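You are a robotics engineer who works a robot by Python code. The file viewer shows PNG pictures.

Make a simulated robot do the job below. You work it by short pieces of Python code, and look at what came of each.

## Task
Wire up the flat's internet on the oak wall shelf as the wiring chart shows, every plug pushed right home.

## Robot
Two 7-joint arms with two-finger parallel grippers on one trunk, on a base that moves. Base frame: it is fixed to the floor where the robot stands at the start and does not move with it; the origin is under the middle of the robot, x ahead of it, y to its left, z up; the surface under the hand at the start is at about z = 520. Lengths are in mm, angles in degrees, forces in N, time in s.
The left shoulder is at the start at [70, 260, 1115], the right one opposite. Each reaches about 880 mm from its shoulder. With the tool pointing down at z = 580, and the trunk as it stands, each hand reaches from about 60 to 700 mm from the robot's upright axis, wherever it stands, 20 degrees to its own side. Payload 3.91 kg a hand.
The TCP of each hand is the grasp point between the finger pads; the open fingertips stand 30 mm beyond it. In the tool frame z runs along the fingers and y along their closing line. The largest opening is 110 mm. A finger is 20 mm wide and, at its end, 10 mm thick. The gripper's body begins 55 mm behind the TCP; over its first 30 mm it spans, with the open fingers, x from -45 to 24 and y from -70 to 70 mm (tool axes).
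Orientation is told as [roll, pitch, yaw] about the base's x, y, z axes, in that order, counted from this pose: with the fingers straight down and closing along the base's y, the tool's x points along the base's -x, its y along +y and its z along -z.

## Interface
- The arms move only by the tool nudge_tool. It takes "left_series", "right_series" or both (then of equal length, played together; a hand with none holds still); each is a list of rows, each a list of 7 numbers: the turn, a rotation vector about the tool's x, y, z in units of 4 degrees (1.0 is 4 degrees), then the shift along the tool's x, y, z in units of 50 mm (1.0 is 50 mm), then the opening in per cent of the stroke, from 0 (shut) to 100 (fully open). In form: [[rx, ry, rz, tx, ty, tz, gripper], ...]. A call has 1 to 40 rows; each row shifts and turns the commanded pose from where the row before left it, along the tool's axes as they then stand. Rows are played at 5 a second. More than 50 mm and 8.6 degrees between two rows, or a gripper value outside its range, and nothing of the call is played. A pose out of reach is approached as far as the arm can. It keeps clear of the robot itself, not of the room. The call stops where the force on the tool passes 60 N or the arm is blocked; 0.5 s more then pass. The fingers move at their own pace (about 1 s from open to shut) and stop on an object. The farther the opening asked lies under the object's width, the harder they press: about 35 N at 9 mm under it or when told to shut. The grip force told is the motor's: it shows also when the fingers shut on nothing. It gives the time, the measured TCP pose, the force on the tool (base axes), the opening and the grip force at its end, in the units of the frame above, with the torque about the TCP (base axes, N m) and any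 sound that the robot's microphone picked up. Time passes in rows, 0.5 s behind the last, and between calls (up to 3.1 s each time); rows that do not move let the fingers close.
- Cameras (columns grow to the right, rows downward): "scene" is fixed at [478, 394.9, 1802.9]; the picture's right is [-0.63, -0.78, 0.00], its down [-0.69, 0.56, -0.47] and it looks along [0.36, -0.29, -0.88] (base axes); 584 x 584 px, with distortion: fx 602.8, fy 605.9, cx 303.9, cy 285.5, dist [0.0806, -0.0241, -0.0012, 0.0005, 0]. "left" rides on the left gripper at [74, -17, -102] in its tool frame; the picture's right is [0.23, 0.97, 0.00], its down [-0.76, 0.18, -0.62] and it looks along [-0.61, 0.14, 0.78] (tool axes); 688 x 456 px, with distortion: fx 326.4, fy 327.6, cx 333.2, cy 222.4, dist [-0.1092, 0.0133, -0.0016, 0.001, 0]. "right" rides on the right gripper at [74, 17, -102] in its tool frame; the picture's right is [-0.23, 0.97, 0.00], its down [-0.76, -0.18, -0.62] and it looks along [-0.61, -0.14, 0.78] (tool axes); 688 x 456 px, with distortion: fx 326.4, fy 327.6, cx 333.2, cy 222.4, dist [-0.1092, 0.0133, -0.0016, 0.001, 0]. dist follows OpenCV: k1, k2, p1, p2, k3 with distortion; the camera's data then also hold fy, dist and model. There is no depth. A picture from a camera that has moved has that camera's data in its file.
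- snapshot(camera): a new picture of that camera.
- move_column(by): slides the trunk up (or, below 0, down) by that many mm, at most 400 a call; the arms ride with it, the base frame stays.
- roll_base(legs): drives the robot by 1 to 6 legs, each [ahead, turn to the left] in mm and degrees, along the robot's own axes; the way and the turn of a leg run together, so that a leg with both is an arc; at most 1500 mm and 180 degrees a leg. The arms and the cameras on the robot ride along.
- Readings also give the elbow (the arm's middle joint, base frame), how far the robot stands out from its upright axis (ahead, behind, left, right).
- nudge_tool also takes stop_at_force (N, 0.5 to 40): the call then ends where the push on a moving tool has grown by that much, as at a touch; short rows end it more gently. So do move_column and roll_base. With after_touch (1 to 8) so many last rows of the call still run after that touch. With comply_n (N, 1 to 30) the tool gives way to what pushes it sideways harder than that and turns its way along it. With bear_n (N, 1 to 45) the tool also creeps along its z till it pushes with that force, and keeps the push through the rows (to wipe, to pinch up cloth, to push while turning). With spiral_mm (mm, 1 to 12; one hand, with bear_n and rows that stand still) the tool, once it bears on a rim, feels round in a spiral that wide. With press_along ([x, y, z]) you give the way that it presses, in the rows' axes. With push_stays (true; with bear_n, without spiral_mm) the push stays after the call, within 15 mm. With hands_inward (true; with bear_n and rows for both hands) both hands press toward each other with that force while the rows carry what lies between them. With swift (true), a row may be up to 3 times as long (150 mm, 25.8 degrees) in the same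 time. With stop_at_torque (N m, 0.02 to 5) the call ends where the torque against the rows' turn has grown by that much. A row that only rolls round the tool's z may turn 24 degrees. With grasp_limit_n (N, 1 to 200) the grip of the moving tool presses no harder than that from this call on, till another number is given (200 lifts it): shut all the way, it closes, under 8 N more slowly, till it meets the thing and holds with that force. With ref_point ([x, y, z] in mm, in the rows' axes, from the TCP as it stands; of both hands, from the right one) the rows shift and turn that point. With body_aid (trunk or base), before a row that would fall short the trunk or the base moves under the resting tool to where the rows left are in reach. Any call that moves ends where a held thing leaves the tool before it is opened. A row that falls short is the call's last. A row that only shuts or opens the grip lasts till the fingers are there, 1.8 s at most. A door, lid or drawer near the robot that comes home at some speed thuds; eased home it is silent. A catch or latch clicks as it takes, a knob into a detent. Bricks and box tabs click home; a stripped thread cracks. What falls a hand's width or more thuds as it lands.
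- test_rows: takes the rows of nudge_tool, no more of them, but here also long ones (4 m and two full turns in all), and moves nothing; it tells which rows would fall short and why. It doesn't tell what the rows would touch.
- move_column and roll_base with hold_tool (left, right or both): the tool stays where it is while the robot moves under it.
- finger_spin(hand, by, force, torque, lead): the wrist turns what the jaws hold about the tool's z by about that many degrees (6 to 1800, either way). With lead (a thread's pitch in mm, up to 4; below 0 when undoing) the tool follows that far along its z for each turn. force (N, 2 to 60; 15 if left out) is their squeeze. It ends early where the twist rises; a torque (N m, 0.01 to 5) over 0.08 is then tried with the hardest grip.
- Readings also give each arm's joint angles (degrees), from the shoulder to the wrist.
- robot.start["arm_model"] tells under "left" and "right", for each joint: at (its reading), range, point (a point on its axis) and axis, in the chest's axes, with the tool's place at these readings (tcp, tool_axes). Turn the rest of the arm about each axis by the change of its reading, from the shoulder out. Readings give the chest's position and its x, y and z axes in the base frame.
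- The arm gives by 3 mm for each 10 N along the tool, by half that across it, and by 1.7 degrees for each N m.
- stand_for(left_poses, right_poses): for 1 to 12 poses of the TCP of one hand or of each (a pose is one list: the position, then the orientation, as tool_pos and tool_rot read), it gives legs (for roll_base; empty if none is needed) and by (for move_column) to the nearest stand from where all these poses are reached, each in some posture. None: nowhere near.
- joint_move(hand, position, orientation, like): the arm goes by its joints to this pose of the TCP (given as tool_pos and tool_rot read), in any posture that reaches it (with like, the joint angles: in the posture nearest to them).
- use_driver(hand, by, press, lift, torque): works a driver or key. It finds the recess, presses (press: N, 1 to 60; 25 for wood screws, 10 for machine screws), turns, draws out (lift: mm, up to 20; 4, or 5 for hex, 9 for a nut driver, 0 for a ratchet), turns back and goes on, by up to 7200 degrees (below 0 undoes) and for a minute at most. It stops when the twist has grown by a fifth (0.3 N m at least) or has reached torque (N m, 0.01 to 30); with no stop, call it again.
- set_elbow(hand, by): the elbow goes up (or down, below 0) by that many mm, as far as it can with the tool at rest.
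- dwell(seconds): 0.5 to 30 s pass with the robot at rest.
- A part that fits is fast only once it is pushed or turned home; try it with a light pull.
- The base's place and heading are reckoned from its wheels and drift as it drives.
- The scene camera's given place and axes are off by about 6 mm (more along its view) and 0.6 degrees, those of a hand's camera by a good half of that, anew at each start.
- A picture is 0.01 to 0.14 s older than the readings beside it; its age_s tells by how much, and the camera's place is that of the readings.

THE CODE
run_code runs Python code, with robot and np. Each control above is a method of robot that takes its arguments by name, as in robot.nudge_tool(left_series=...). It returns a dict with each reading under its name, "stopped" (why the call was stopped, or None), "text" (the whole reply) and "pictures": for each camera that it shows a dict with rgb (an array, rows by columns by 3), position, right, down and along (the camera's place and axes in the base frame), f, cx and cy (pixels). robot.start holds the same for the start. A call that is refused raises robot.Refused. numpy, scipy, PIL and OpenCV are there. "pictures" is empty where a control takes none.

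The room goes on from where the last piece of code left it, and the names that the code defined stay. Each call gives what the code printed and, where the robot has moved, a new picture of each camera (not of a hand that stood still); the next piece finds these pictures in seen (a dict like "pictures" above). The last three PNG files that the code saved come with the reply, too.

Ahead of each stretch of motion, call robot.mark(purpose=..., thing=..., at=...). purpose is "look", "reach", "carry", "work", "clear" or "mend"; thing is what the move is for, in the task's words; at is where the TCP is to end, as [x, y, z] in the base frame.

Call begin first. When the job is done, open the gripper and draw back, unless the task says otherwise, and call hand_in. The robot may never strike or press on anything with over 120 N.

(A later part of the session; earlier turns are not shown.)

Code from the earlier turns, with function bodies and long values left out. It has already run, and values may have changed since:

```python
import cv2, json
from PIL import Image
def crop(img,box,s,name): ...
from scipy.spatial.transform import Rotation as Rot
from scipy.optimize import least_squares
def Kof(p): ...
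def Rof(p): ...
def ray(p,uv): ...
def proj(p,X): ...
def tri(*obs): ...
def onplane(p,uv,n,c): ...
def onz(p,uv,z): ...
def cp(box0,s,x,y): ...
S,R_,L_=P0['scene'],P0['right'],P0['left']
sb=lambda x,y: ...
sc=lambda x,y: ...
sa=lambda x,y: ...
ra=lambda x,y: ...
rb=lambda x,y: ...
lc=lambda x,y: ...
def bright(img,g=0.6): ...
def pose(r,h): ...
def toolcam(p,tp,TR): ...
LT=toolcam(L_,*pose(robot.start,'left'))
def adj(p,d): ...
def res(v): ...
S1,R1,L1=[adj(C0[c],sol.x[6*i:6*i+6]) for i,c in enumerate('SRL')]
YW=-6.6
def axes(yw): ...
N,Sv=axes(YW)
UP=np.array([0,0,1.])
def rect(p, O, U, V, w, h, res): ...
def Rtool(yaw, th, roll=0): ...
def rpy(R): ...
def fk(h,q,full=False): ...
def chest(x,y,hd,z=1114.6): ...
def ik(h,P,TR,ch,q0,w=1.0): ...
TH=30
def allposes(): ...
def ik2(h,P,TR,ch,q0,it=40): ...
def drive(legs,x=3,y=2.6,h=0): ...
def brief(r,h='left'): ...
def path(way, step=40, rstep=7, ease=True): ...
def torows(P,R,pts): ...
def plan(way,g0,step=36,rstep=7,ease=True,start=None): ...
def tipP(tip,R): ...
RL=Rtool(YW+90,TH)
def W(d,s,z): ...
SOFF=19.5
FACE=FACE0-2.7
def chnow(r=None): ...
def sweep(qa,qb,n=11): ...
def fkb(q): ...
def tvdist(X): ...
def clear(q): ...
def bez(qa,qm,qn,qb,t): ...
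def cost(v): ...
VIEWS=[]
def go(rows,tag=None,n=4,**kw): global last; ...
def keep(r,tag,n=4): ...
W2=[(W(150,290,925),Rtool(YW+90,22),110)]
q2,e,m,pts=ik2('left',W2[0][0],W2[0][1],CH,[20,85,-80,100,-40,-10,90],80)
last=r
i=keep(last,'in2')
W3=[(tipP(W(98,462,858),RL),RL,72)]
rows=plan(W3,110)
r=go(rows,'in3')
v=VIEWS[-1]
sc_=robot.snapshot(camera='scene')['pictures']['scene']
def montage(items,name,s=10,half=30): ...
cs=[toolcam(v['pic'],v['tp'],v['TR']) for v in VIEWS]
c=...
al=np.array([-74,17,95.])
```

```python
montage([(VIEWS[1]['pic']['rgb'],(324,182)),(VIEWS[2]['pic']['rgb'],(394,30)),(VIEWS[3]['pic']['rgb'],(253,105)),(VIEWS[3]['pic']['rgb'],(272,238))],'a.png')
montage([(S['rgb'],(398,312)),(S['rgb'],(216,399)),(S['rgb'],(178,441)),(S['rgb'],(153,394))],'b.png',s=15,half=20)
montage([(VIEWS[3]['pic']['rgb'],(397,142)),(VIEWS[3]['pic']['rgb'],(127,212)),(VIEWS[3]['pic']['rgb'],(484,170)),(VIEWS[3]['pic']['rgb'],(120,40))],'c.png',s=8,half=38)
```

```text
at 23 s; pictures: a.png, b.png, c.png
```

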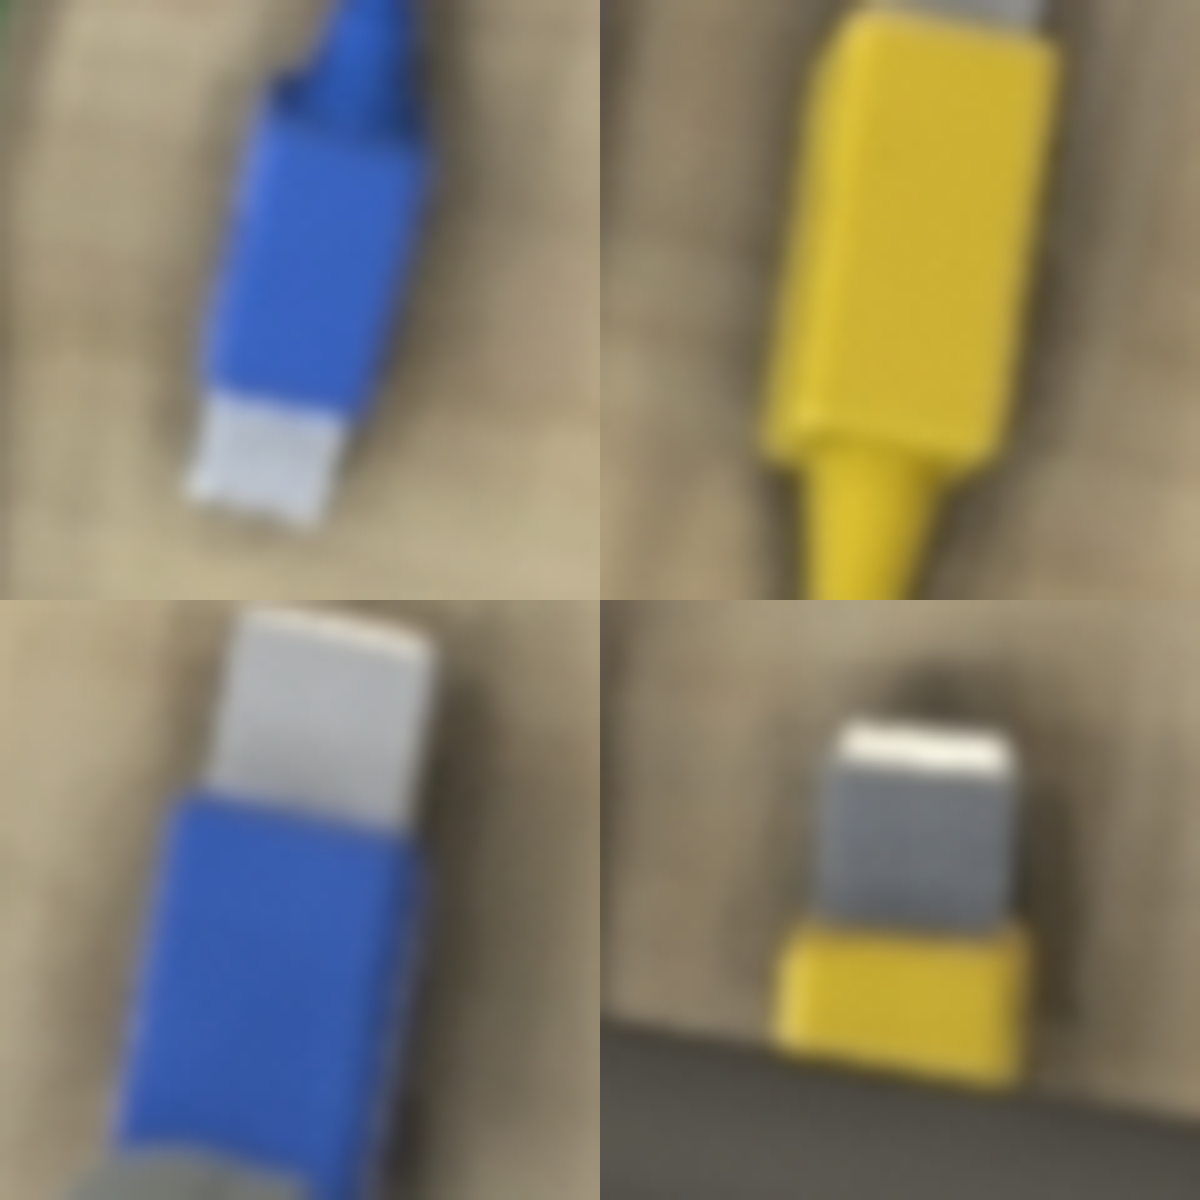

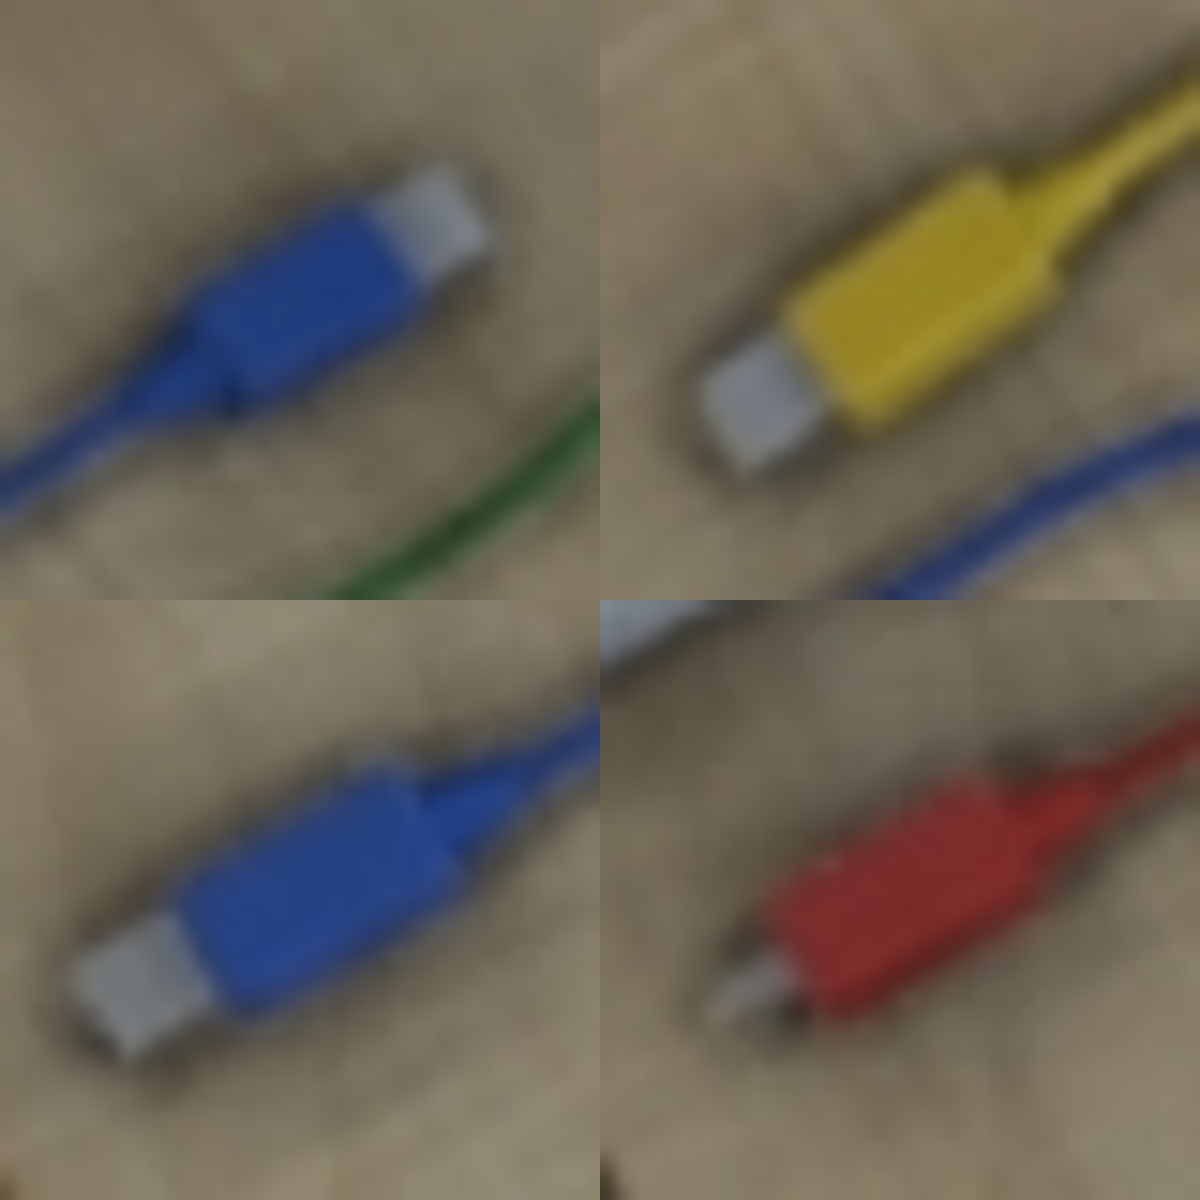

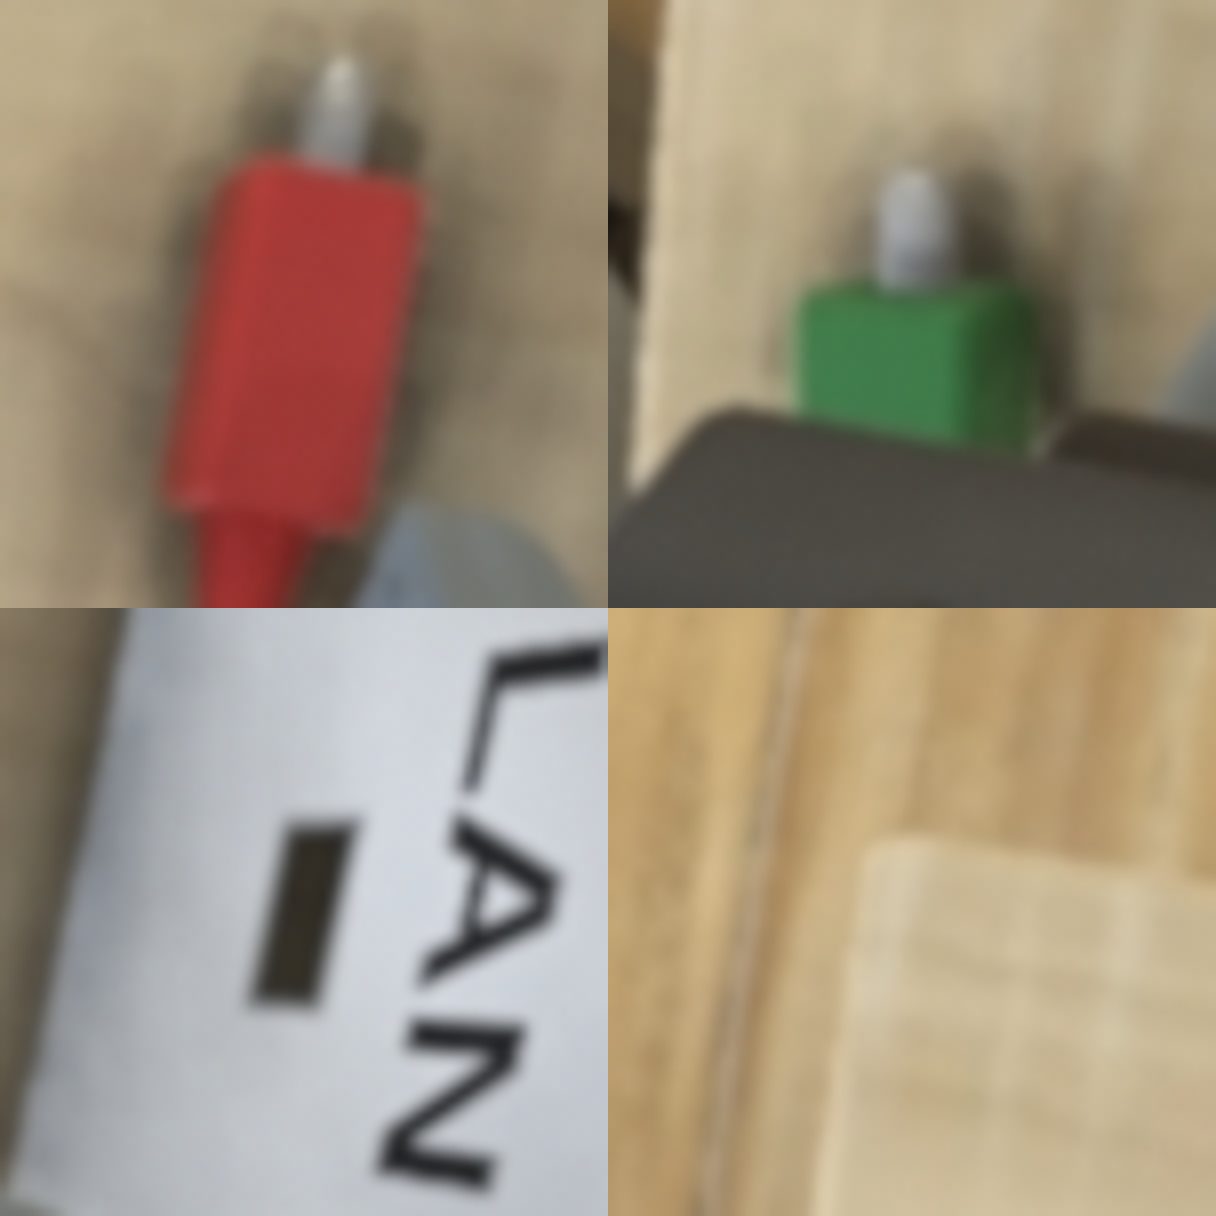

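```python
CAMP=np.array([74.1,-17,-102.1]); CAMR=Rot.from_matrix(np.mean([Rof(c) for c in cs+[LT]],0)).as_matrix()
def viewpose(v):
    # tool pose: mean of the tool reading and of the pose that the camera's data imply
    R2=Rot.from_matrix(Rof(v['pic'])@CAMR.T).as_matrix(); R=Rot.from_matrix((R2+v['TR'])/2).as_matrix()
    return (v['pic']['position']-R@CAMP+v['tp'])/2,R
def handcam(he,P=np.zeros(3),R=np.eye(3),rgb=None):
    CR=R@Rot.from_rotvec(np.radians(he[3:])).as_matrix()@CAMR
    return dict(position=P+R@(CAMP+he[:3]),right=CR[:,0],down=CR[:,1],along=CR[:,2],f=326.4,fy=327.6,cx=333.2,cy=222.4,dist=L_['dist'],rgb=rgb)
m_=lambda c,h,s,x,y:(c[0]-h+x/s-.5,c[1]-h+y/s-.5)
SK=['fib','wan','pc','tv','rpow','lan','pow','v12','v5']
OBS=[] # (view or 'S', name, uv, sigma px)
for k,uv in dict(wan=sb(582,541),pc=sb(724,461),tv=sb(862,383),rpow=sb(995,308),lan=sc(278,657),pow=sc(415,577),v12=sc(592,477),v5=sc(720,404),fib=sb(352,671)).items(): OBS.append(('S',k,uv,0.35))
OBS+=[(0,'v5',cp((400,0),4,331,215),.6),(0,'v12',cp((400,0),4,441,106),.6),(1,'lan',cp((430,0),4,495,441),.3),(1,'pow',cp((430,0),4,343,727),.3),(1,'rpow',cp((430,0),4,711,-8),1.5),
 (2,'wan',cp((400,0),4,642,275),.3),(2,'pc',cp((400,0),4,542,598),.3),(2,'tv',cp((400,0),4,441,897),.3),(3,'fib',m_((484,170),38,8,304,305),.3)]
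OBS+=[(1,'T_bRf',m_((324,182),30,10,285,402),.6),(1,'T_bRr',m_((324,182),30,10,348,135),.6),('S','T_bRf',m_((398,312),20,15,392,240),.4),('S','T_bRr',m_((398,312),20,15,212,352),.4),
 (2,'T_yLf',m_((394,30),30,10,355,25),.6),(2,'T_yLr',m_((394,30),30,10,303,440),.6),(3,'T_yLf',m_((272,238),30,10,310,335),.6),('S','T_yLf',m_((216,399),20,15,215,355),.4),('S','T_yLr',m_((216,399),20,15,415,210),.4),
 (3,'T_bLf',m_((253,105),30,10,292,212),.6),('S','T_bLf',m_((178,441),20,15,203,345),.4),
 (3,'T_rLf',m_((397,142),38,8,338,168),.6),(3,'T_rLr',m_((397,142),38,8,277,515),.6),('S','T_rLf',m_((153,394),20,15,193,350),.4),('S','T_rLr',m_((153,394),20,15,405,212),.4),
 (3,'T_gLf',m_((127,212),38,8,277,292),.6),('S','T_gLf',sb(825,1110),.6)]
FING=[([1,-54.9],(211.7,124.6)),([-1,-54.9],(210.9,162.5)),([1,54.9],(445.5,173.7)),([-1,54.9],(429.0,205.5)),([1,-36.05],(253.7,132.7)),([1,36.05],(409.8,165.5)),([-1,36.05],(395.0,199.0))]
EXTRA=[]
def bundle(verbose=True):
    global HE,YW,N,Sv,FACE,ZS,ZT,SS,SC,DV,FP,SOFF
    vs=sorted({o[0] for o in OBS if o[0]!='S'}); fp=sorted({o[1] for o in OBS if o[1] not in SK}); vp={i:viewpose(VIEWS[i]) for i in vs}
    def unpack(v):
        g=dict(he=v[:6],sc=v[6:12],yw=v[12],face=v[13],zs=v[14],zt=v[15],hw=v[16],tz=v[17],ss=dict(zip(SK,v[18:27])))
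        g['dv']={i:v[27+6*j:33+6*j] for j,i in enumerate(vs)}; o=27+6*len(vs); g['fp']={k:v[o+3*j:o+3+3*j] for j,k in enumerate(fp)}; return g
    def cams(g):
        c={i:handcam(g['he'],vp[i][0]+g['dv'][i][:3],Rot.from_rotvec(np.radians(g['dv'][i][3:])).as_matrix()@vp[i][1]) for i in vs}; c['S']=adj(S1,g['sc']); return c
    def res(v,show=False):
        g=unpack(v); c=cams(g); n,s=axes(g['yw']); r=[]
        for i,k,uv,sg in OBS:
            X=n*g['face']+s*g['ss'][k]+UP*g['zs'] if k in SK else g['fp'][k]
            e=proj(c[i],X)[0]-uv; r+=list(e/sg)
            if show and np.abs(e/sg).max()>1.5: print(i,k,e)
        for k in fp:
            if k[0]=='T': r.append((g['fp'][k][2]-g['zt'])/0.2)
            if k[0]=='F': r.append((g['fp'][k]@n-g['face'])/0.2)
        hc=handcam(g['he'])
        for (sx,y),uv in FING: r+=list((proj(hc,[sx*g['hw'],y,g['tz']])[0]-uv)/0.5)
        r+=list(g['he'][:3]/2.5)+list(g['he'][3:]/0.25)+list(g['sc'][:2]/30)+[g['sc'][2]/5]+list(g['sc'][3:]/np.array([.3,.3,2]))+[(g['hw']-10)/.4,(g['tz']-30)/.5]
        for i in vs: r+=list(g['dv'][i][:3]/0.5)+list(g['dv'][i][3:]/0.08)
        for f in EXTRA: r+=list(np.atleast_1d(f(g)))
        return np.array(r)
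    v0=np.r_[np.zeros(6),0,20,0,0,0,0,-6.6,871,834,809,10,30,504,417,361,305,250,170,110,29,-32,np.zeros(6*len(vs))]
    c=cams(unpack(np.r_[v0,np.zeros(3*len(fp))])); n,s=axes(-6.6)
    for k in fp:
        i,_,uv,_=[o for o in OBS if o[1]==k][0]; v0=np.r_[v0,onplane(c[i],uv,n,871) if k[0]=='F' else onz(c[i],uv,809)]
    so=least_squares(res,v0); g=unpack(so.x); sd=np.sqrt(np.diag(np.linalg.inv(so.jac.T@so.jac)))
    HE,YW,FACE,ZS,ZT,SS,DV,FP=g['he'],g['yw'],g['face'],g['zs'],g['zt'],g['ss'],g['dv'],g['fp']; N,Sv=axes(YW); SC=adj(S1,g['sc']); SOFF=0
    if verbose:
        res(so.x,True); print('cost',so.cost,'n',len(so.fun)-len(v0)); print('he',HE,sd[:6]); print('sc',g['sc']); print('yw,face,zs,zt,hw,tz',so.x[12:18],sd[12:18]); print({k:round(float(x),1) for k,x in SS.items()},sd[18:27])
        for i in vs: print(i,DV[i])
bundle()
def dsz(X): return np.array([FACE-N@X,Sv@X,X[2]])
for k,X in FP.items(): print(k,dsz(X))
```

```text
cost 17.273725012926725 n 55
he [-0.1   2.17 -2.76  0.11 -0.24  0.07] [0.43 0.51 0.6  0.15 0.17 0.12]
sc [-10.34   7.33   4.54   0.16  -0.13   0.92]
yw,face,zs,zt,hw,tz [ -5.71 872.64 835.57 807.57   9.68  30.02] [0.12 1.18 1.52 1.23 0.1  0.49]
{'fib': 486.9, 'wan': 400.3, 'pc': 344.1, 'tv': 287.8, 'rpow': 231.4, 'lan': 153.0, 'pow': 92.3, 'v12': 10.8, 'v5': -49.4} [1.94 1.9  1.89 1.97 2.02 2.04 2.22 2.44 2.55]
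0 [-0.07 -0.3  -0.06 -0.07  0.02 -0.03]
1 [-0.1   0.6  -0.02  0.04  0.01  0.04]
2 [ 0.31  0.19  0.26  0.03 -0.03 -0.02]
3 [-0.14 -0.49 -0.22 -0.03  0.01  0.03]
T_bLf [140.21 505.43 807.58]
T_bRf [150.53  34.15 807.57]
T_bRr [150.44  61.08 807.57]
T_gLf [208.79 424.18 807.59]
T_rLf [ 46.37 506.64 807.57]
T_rLr [ 45.58 479.11 807.58]
T_yLf [113.98 419.56 807.53]
T_yLr [111.36 392.07 807.57]
at 23 s; pictures: none, as the robot has not moved
```

```python
def cam(i):
    P,R=viewpose(VIEWS[i]); d=DV.get(i,np.zeros(6))
    return handcam(HE,P+d[:3],Rot.from_rotvec(np.radians(d[3:])).as_matrix()@R,VIEWS[i]['pic']['rgb'])
def W(d,s,z): return N*(FACE-d)+Sv*s+UP*z
for i,b,s,pts in ((3,(300,0),3.5,[(578,410),(517,712)]),(2,(400,0),4,[(550,165),(343,840)]),(1,(430,0),4,[(461,255),(215,768)])):
    print([dsz(onplane(cam(i),cp(b,s,*p),N,FACE)) for p in pts])
c3=cam(3)
for nm,ps in dict(red_top=[(255,155),(425,195),(365,535),(207,500)],red_low=[(222,185),(165,495)]).items(): print(nm,[dsz(onz(c3,m_((397,142),38,8,*p),ZT)) for p in ps])
print('grn',[dsz(onz(c3,m_((127,212),38,8,*p),ZT)) for p in [(190,370),(355,380)]])
dg=dsz(onz(c3,m_((127,212),38,8,355,380),ZT))[0]; print('grn bottom',dsz(onplane(c3,m_((127,212),38,8,428,380),N,FACE-dg)))
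print('blue',[dsz(onz(c3,m_((253,105),30,10,*p),ZT)) for p in [(170,220),(408,262),(243,5),(435,50),(208,180),(412,225)]])
print('red nose',[dsz(onz(c3,m_((397,142),38,8,*p),ZT-6)) for p in [(345,50),(302,140),(368,150)]])
print('socket',[dsz(onplane(c3,m_((484,170),38,8,*p),N,FACE)) for p in [(287,215),(362,208),(320,402),(248,398)]])
print('bar',[onplane(handcam(HE),uv,[1,0,0],24) for uv in [(101,226),(546,296),(52,295),(583,365),(52,311),(575,370)]])
ims=[bright(rect(cam(i),W(0,540,900),-Sv,-UP,640,115,2.5)) for i in (1,2,3)]
Image.fromarray(np.vstack(ims)).save('a.png')
```

```text
[array([ -0.  , 523.47, 798.38]), array([  0.  , 463.38, 799.57])]
[array([ -0.  , 425.82, 799.71]), array([  0.  , 288.79, 798.83])]
[array([  0.  , 181.2 , 799.51]), array([  0.  ,  63.06, 800.71])]
red_top [array([ 53.26, 506.31, 807.57]), array([ 38.89, 506.17, 807.57]), array([ 38.26, 478.89, 807.57]), array([ 51.75, 479.16, 807.57])]
red_low [array([ 55.43, 503.49, 807.57]), array([ 55.21, 478.9 , 807.57])]
grn [array([215.36, 416.9 , 807.57]), array([202.16, 418.31, 807.57])]
grn bottom [202.16 416.24 794.36]
blue [array([147.3 , 503.73, 807.57]), array([132.92, 503.9 , 807.57]), array([145.09, 516.99, 807.57]), array([133.42, 516.53, 807.57]), array([145.45, 506.47, 807.57]), array([133.04, 506.1 , 807.57])]
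red nose [array([ 45.93, 517.27, 801.57]), array([ 48.05, 509.47, 801.57]), array([ 42.42, 509.85, 801.57])]
socket [array([  0.  , 493.62, 830.78]), array([  0.  , 493.85, 840.49]), array([ -0.  , 479.89, 840.59]), array([  0.  , 479.81, 830.92])]
bar [array([ 24.  , -52.52, -56.19]), array([ 24.  ,  52.23, -55.03]), array([ 24.  , -51.66, -74.14]), array([ 24.  ,  51.65, -74.13]), array([ 24.  , -49.86, -77.02]), array([ 24.  ,  48.53, -75.43])]
at 23 s; pictures: a.png
```

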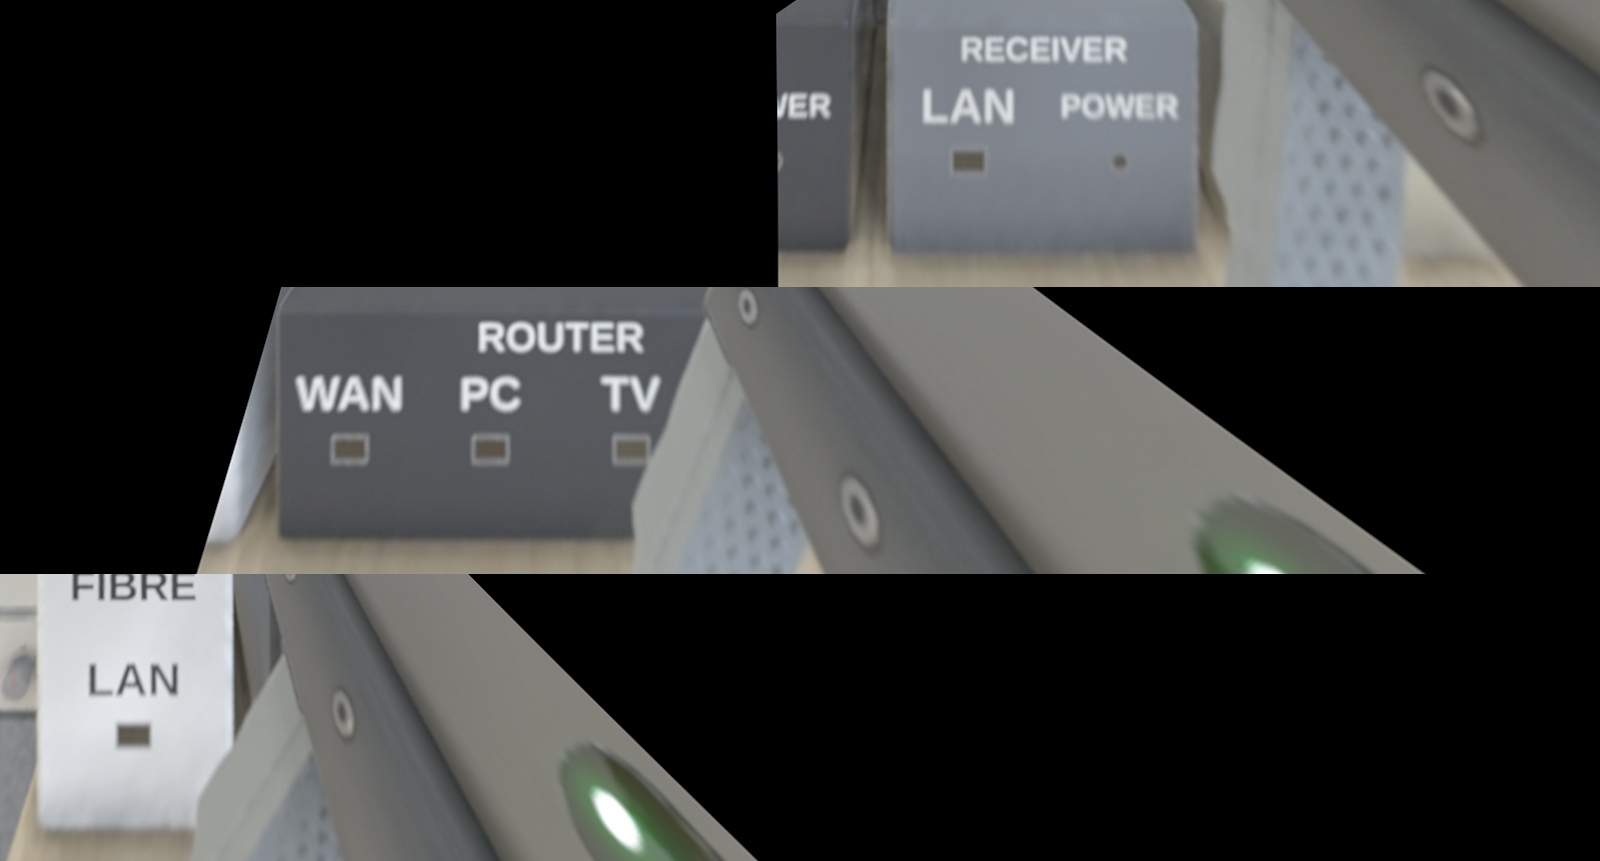

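```python
def est(r=None):
    return pose(r or last,'left')
def tipnow(r=None):
    P,R=est(r); return dsz(P+30*R[:,2])
def line(delta,n,g,R=None):
    R=est()[1] if R is None else R
    return [[0.,0.,0.]+[float(x) for x in R.T@np.array(delta,float)/n/50]+[g/1.1] for i in range(n)]
RL=Rtool(YW+90,TH)
robot.mark(purpose='reach',thing='left plug of the red cable',at=[float(v) for v in tipP(W(63,493.3,801.5),RL)])
rows=plan([(tipP(W(66,487,826),RL),RL,62),(tipP(W(63,493.3,807),RL),RL,62)],72,step=22,start=viewpose(VIEWS[3]))
r=go(rows); print(tipnow())
r=go(line([0,0,-11],8,62),stop_at_force=2.5); print(tipnow())
```

```text
t 24.1 stopped None pos [852.0, 393.6, 833.1] rot [-0.2, 29.9, -95.9] F [0.0, 0.6, -0.4] T [-0.05, 0.01, 0.03] w 61.9 gf 0.1 q [0.0, 77.7, -83.5, 50.7, -32.9, 9.4, 50.6] elb [700.0, 225.3, 1248.9]
>> left joints allow a turn about the tool's z of: [240.0, -360.0]
[ 64.09 491.39 807.09]
t 25.3 stopped stopped in row 3 (left hand): the force on the tool changed by as much as was asked; the commanded pose now lies on the row's line, as far along as the tool got pos [852.4, 393.5, 831.2] rot [-0.2, 29.9, -95.9] F [0.8, 0.2, -0.2] T [0.0, -0.04, 0.01] w 61.9 gf 0.1 q [0.0, 77.4, -83.4, 50.2, -32.9, 9.5, 50.5] elb [696.2, 223.8, 1249.7]
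>> left joints allow a turn about the tool's z of: [240.0, -360.0]
>> stopped in row 3 (left hand): the force on the tool changed by as much as was asked; the commanded pose now lies on the row's line, as far along as the tool got
[ 63.69 491.33 805.19]
at 25 s; pictures: scene, left
```

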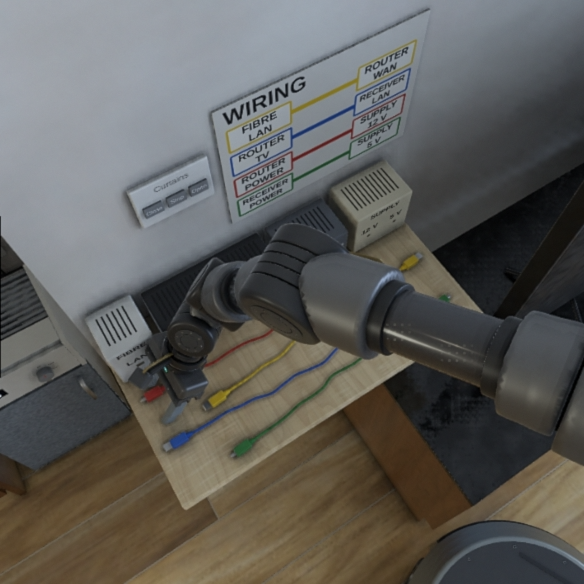

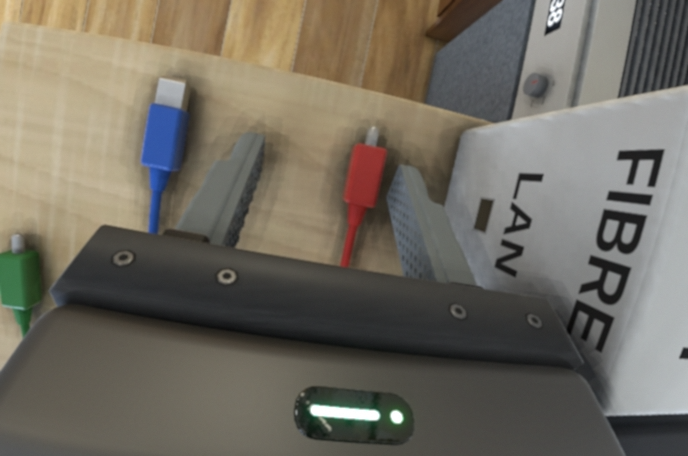

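```python
i=keep(last,'gRL'); print(i); P,R=viewpose(VIEWS[i]); print(dsz(P+30*R[:,2]))
montage([(VIEWS[i]['pic']['rgb'],(367,168)),(VIEWS[i]['pic']['rgb'],(166,125)),(VIEWS[i]['pic']['rgb'],(495,215)),(VIEWS[i]['pic']['rgb'],(48,272))],'a.png',s=6,half=50)
ims=[bright(rect(cam(j),W(0,535,915),-Sv,-UP,100,130,6)) for j in (3,4)]
Image.fromarray(np.hstack(ims)).save('b.png')
ims=[rect(cam(j),W(0,545,799.5),-Sv,-N,110,240,5) for j in (3,4)]
Image.fromarray(np.hstack(ims)).save('c.png')
```

```text
4
[ 63.85 491.99 804.9 ]
at 25 s; pictures: a.png, b.png, c.png
```

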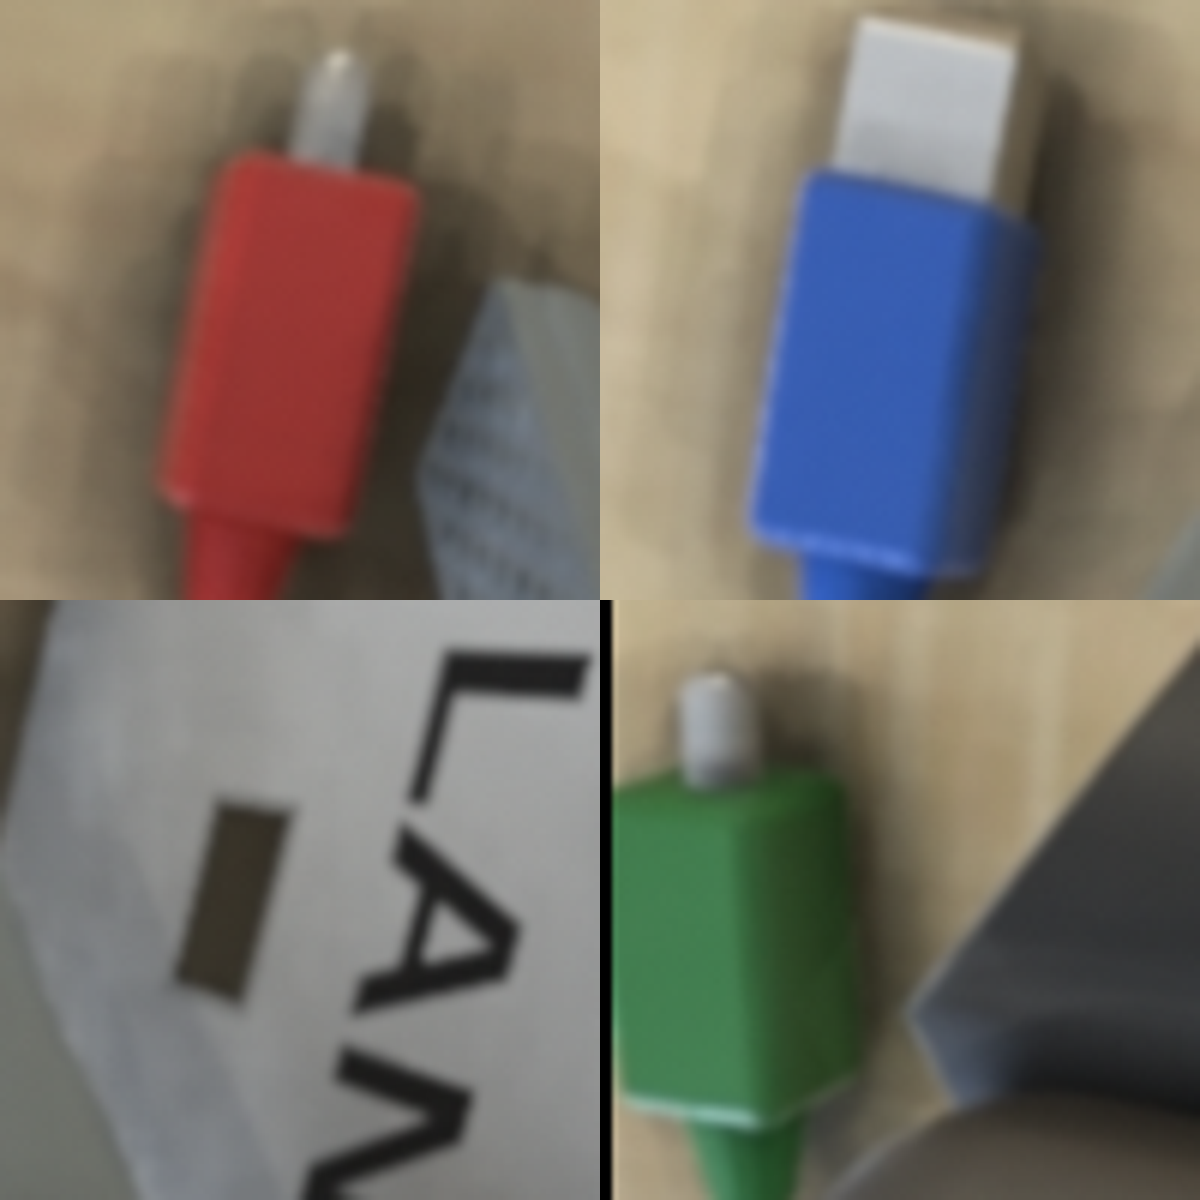

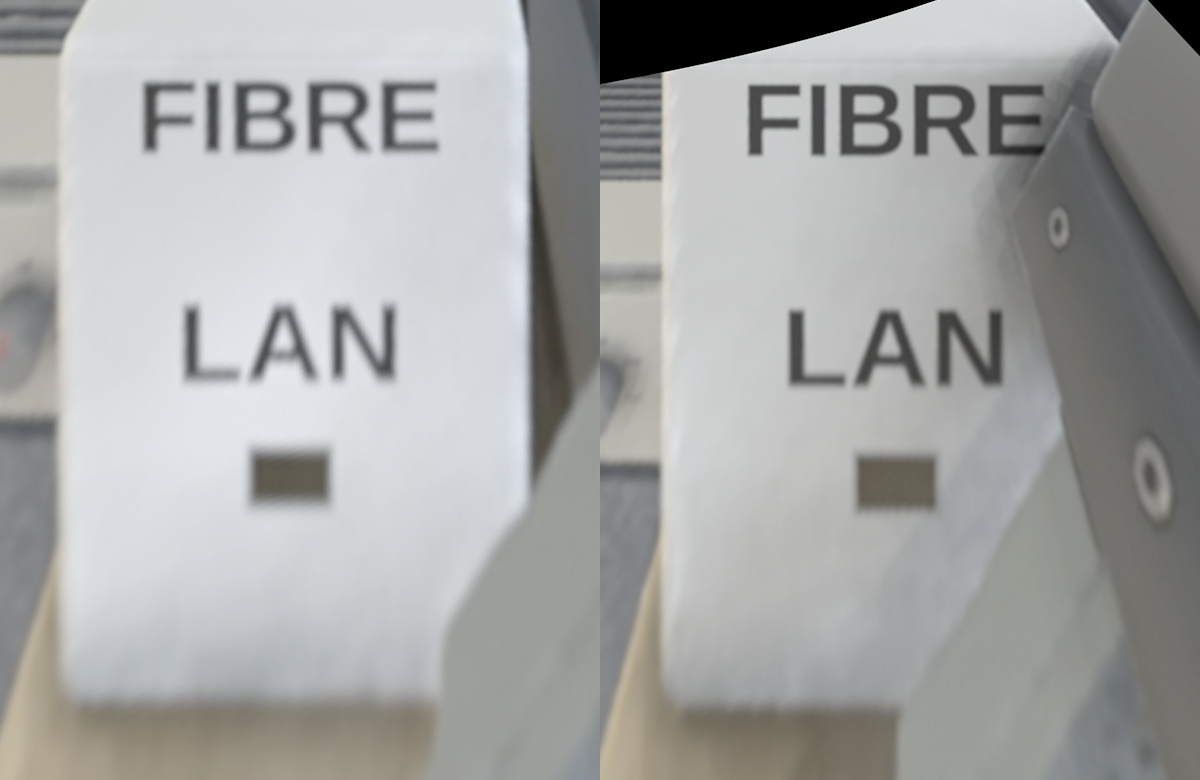

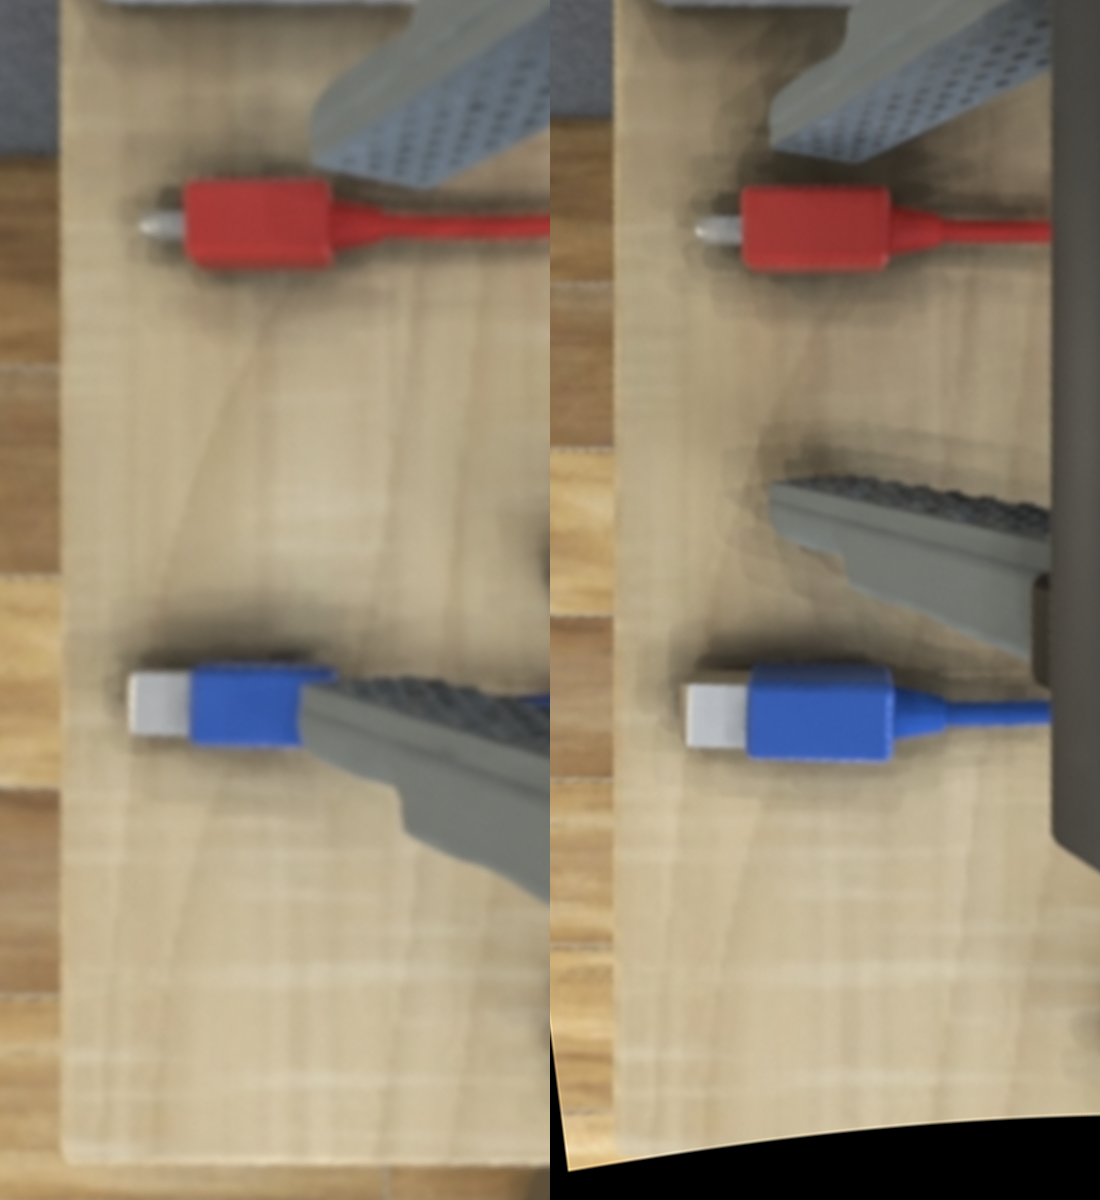

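```python
def gripmask(w):
    m=np.ones((456,688),np.uint8)*255; hc=handcam(HE)
    cv2.fillPoly(m,[np.array([[0,350],[25,275],[60,205],[100,205],[250,240],[550,280],[600,365],[635,455],[0,455]],np.int32)],0)
    for sg in (-1,1):
        X=[[x,sg*(w/2+t),z] for x in(-13,13) for t,z in((-2,33),(13,33),(-2,-55),(22,-55),(20,0))]
        cv2.fillConvexPoly(m,cv2.convexHull(proj(hc,X).astype(np.int32)),0)
    m[:4]=0;m[:,:4]=0;m[:,-4:]=0
    return m
def planeimg(i,kind,res=2.0):
    c=dict(SC) if i=='S' else cam(i)
    O,U,V,w,h=(W(5,525,ZB),-Sv,-N,605,230) if kind=='P' else (W(0,525,902),-Sv,-UP,605,98)
    im=rect(c,O,U,V,w,h,res); cm=dict(c); cm['rgb']=np.ones((584,584),np.uint8)*255 if i=='S' else gripmask(VIEWS[i]['w'])
    m=rect(cm,O,U,V,w,h,res)>250
    if kind=='P':
        hsv=cv2.cvtColor(im,cv2.COLOR_RGB2HSV); bad=(hsv[...,1]>115)|(hsv[...,1]<35)|(hsv[...,0]>30)
        m&=~(cv2.dilate(bad.astype(np.uint8),np.ones((31,31),np.uint8))>0)
    else:
        hsv=cv2.cvtColor(im,cv2.COLOR_RGB2HSV); m&=~(cv2.dilate(((hsv[...,1]>120)&(hsv[...,2]>70)).astype(np.uint8),np.ones((9,9),np.uint8))>0)
        ss=525-np.arange(m.shape[1])/res; ok=np.zeros(len(ss),bool)
        for a,b in((450,521),(205,425),(65,180),(-76,38)): ok|=(ss>a)&(ss<b)
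        m&=ok[None,:]; m[:int(13*res),ss<440]=False
    g=np.log(im.astype(np.float32).mean(2)+10); g=cv2.GaussianBlur(g,(0,0),1.0)-cv2.GaussianBlur(g,(0,0),5)
    return g,m,c,O,U,V
MATCH={}
def match(i,j,kind,res=2.0,hp=20,sr=7):
    a,ma,ca,O,U,V=planeimg(i,kind,res); b,mb,cb,*_=planeimg(j,kind,res); out=[]
    for y in range(hp+sr,a.shape[0]-hp-sr,hp):
        for x in range(hp+sr,a.shape[1]-hp-sr,hp):
            if not(ma[y-hp:y+hp+1,x-hp:x+hp+1].all() and mb[y-hp-2:y+hp+3,x-hp-2:x+hp+3].all()): continue
            t=a[y-hp:y+hp+1,x-hp:x+hp+1]
            if t.std()<(0.004 if kind=='P' else 0.05): continue
            cc=cv2.matchTemplate(b[y-hp-sr:y+hp+sr+1,x-hp-sr:x+hp+sr+1],t,cv2.TM_CCOEFF_NORMED); v,u=np.unravel_index(cc.argmax(),cc.shape)
            if cc[v,u]<0.8 or min(u,v)==0 or max(u,v)==2*sr: continue
            gx=(cc[v,u+1]-cc[v,u-1])/2; gy=(cc[v+1,u]-cc[v-1,u])/2
            H=np.array([[cc[v,u+1]-2*cc[v,u]+cc[v,u-1],0],[0,cc[v+1,u]-2*cc[v,u]+cc[v-1,u]]]); H[0,1]=H[1,0]=(cc[v+1,u+1]+cc[v-1,u-1]-cc[v+1,u-1]-cc[v-1,u+1])/4
            ev=np.linalg.eigvalsh(-H)
            if ev[0]<0.012: continue
            d=np.array([u-sr,v-sr])-np.linalg.solve(H,[gx,gy])
            out.append(np.r_[proj(ca,O+U*x/res+V*y/res)[0],proj(cb,O+U*(x+d[0])/res+V*(y+d[1])/res)[0],d/res])
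    if out: MATCH[(i,j,kind)]=np.array(out); print(i,j,kind,len(out),np.median(np.array(out)[:,4:],0))
ZB=799.5
for i,j in((1,2),(2,3),(3,4),(2,4),(1,3)):
    for k in 'PF': match(i,j,k)
def rays(c,uv):
    n=cv2.undistortPointsIter(np.array(uv,float).reshape(-1,1,2),Kof(c),np.array(c['dist']),None,None,(3,30,1e-9))[:,0]
    return np.c_[n,np.ones(len(n))]
OBS=[o for o in OBS if o[1][0]!='T']+[(o[0],'X'+o[1][1:],o[2],o[3]*2) for o in OBS if o[1][0]=='T']
OBS.append((4,'fib',m_((495,215),50,6,233,303),.4))
FING+=[([1,-30.95],(263.3,135.5))][:0]
TOUCH=[4]
def bundle(verbose=True):
    global HE,YW,N,Sv,FACE,ZS,ZB,SS,SC,DV,FP,X_PREV
    vs=sorted(({o[0] for o in OBS}|{k[0] for k in MATCH}|{k[1] for k in MATCH}|set(TOUCH))-{'S'}); fp=sorted({o[1] for o in OBS if o[1] not in SK}); vp={i:viewpose(VIEWS[i]) for i in vs}
    hc0=handcam(HE); MR={k:(rays(hc0,m[:,:2]),rays(hc0,m[:,2:4])) for k,m in MATCH.items()}
    def unpack(v):
        g=dict(he=v[:6],sc=v[6:12],yw=v[12],face=v[13],zs=v[14],zb=v[15],hw=v[16],tz=v[17],ss=dict(zip(SK,v[18:27])))
        g['dv']={i:v[27+6*j:33+6*j] for j,i in enumerate(vs)}; o=27+6*len(vs); g['fp']={k:v[o+3*j:o+3+3*j] for j,k in enumerate(fp)}; return g
    def res(v,show=False):
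        g=unpack(v); n,s=axes(g['yw']); r=[]
        tp={i:(vp[i][0]+g['dv'][i][:3],cv2.Rodrigues(np.radians(g['dv'][i][3:]))[0]@vp[i][1]) for i in vs}; g['tp']=tp
        hc=handcam(g['he']); HR=Rof(hc); c={}
        for i in vs:
            CR=tp[i][1]@HR; c[i]=dict(hc,position=tp[i][0]+tp[i][1]@hc['position'],right=CR[:,0],down=CR[:,1],along=CR[:,2])
        c['S']=adj(S1,g['sc'])
        for i,k,uv,sg in OBS:
            X=n*g['face']+s*g['ss'][k]+UP*g['zs'] if k in SK else g['fp'][k]
            e=proj(c[i],X)[0]-uv; r+=list(e/sg)
            if show and np.abs(e/sg).max()>2: print(i,k,e)
        for (i,j,kind),(a,b) in MR.items():
            nn,cc=(UP,g['zb']) if kind=='P' else (n,g['face'])
            d=a@Rof(c[i]).T; X=c[i]['position']+d*((cc-nn@c[i]['position'])/(d@nn))[:,None]
            q=(X-c[j]['position'])@Rof(c[j]); e=(q[:,:2]/q[:,2:]-b[:,:2])*327
            r+=list(e.ravel()/(0.35*max(1,np.sqrt(len(a)/12))))
            if show: print('  m',i,j,kind,len(a),'rms px %.2f'%np.sqrt((e**2).mean()))
        for (sx,y),uv in FING: r+=list((proj(hc,[sx*g['hw'],y,g['tz']])[0]-uv)/0.5)
        for i in TOUCH:
            e=min((tp[i][0]+tp[i][1]@np.array([-10,y,30]))[2] for y in(-VIEWS[i]['w']/2,VIEWS[i]['w']/2))-g['zb']; r.append(e/1.5)
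            if show: print('touch',i,e)
        r+=list(g['he'][:3]/2.5)+list(g['he'][3:]/0.25)+list(g['sc'][:2]/30)+[g['sc'][2]/5]+list(g['sc'][3:]/np.array([.3,.3,2]))+[(g['hw']-10)/.4,(g['tz']-30)/.5]
        for i in vs: r+=list(g['dv'][i][:3]/0.5)+list(g['dv'][i][3:]/0.08)
        for f in EXTRA: r+=list(np.atleast_1d(f(g)))
        return np.array(r)
    v0=np.r_[HE,SCV,YW,FACE,ZS,ZB,9.7,30,[SS[k] for k in SK],np.ravel([DV.get(i,np.zeros(6)) for i in vs])]
    for k in fp: v0=np.r_[v0,FP.get(k,FP.get('T'+k[1:]))]
    so=least_squares(res,v0,loss='soft_l1',f_scale=2,x_scale='jac',max_nfev=15); g=unpack(so.x); sd=np.sqrt(np.diag(np.linalg.inv(so.jac.T@so.jac)))
    HE,YW,FACE,ZS,ZB,SS,DV,FP=g['he'],g['yw'],g['face'],g['zs'],g['zb'],g['ss'],g['dv'],g['fp']; N,Sv=axes(YW); SC=adj(S1,g['sc']); SCV[:]=g['sc']
    if verbose:
        res(so.x,verbose>1); print('cost',so.cost,'n',len(so.fun)-len(v0)); print('he',HE,sd[:6]); print('yw,face,zs,zb,hw,tz',so.x[12:18],sd[12:18]); print({k:round(float(x),1) for k,x in SS.items()})
        if verbose>1:
            for i in vs: print(i,DV[i])
SCV=np.array([-10.34,7.33,4.54,.16,-.13,.92])
bundle(2)
for k,X in FP.items(): print(k,dsz(X))
```

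```text
3 4 P 13 [ 0.41 -0.38]
3 4 F 11 [0.9  0.83]
  m 3 4 P 13 rms px 0.06
  m 3 4 F 11 rms px 0.12
touch 4 1.7719529588746354
cost 17.621145121824348 n 98
he [-0.04  2.22 -3.05  0.11 -0.24  0.09] [0.44 0.5  0.59 0.14 0.17 0.12]
yw,face,zs,zb,hw,tz [ -5.68 872.   837.01 798.23   9.69  29.83] [0.13 1.17 1.33 1.36 0.11 0.49]
{'fib': 485.6, 'wan': 398.9, 'pc': 343.0, 'tv': 287.0, 'rpow': 230.7, 'lan': 152.5, 'pow': 92.1, 'v12': 10.7, 'v5': -49.4}
0 [-0.08 -0.15 -0.05 -0.04  0.02 -0.01]
1 [-0.06  0.61  0.06  0.03 -0.    0.04]
2 [ 0.31 -0.13  0.26  0.01 -0.03 -0.02]
3 [-0.38 -0.73 -0.48 -0.03  0.02 -0.02]
4 [0.21 0.37 0.16 0.   0.01 0.04]
X_bLf [139.16 504.11 809.99]
X_bRf [149.99  34.4  809.29]
X_bRr [149.87  61.2  809.24]
X_gLf [207.17 423.89 809.92]
X_rLf [ 47.84 504.36 814.83]
X_rLr [ 49.55 477.23 822.41]
X_yLf [113.11 418.69 807.2 ]
X_yLr [110.81 390.74 809.67]
at 25 s; pictures: none, as the robot has not moved
```

```python
rows=line([0,0,0.8],1,54)+line([0,0,0],1,40)+line([0,0,0],1,26)+line([0,0,0],1,0)
r=go(rows,'hRL'); P,R=viewpose(VIEWS[-1]); print(dsz(P+30*R[:,2]))
crop(VIEWS[-1]['pic']['rgb'],(250,80,420,280),6,'a.png')
```

```text
t 27.5 stopped None pos [853.1, 393.3, 832.2] rot [-0.1, 30.1, -95.9] F [-0.1, 0.2, 0.4] T [0.05, 0.0, 0.02] w 13.6 gf 35.0 q [0.1, 77.6, -83.4, 50.5, -33.1, 9.3, 50.5] elb [698.6, 226.6, 1251.0]
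>> left joints allow a turn about the tool's z of: [240.0, -360.0]
view 5
[ 62.02 491.91 806.58]
at 28 s; pictures: scene, left, a.png
```

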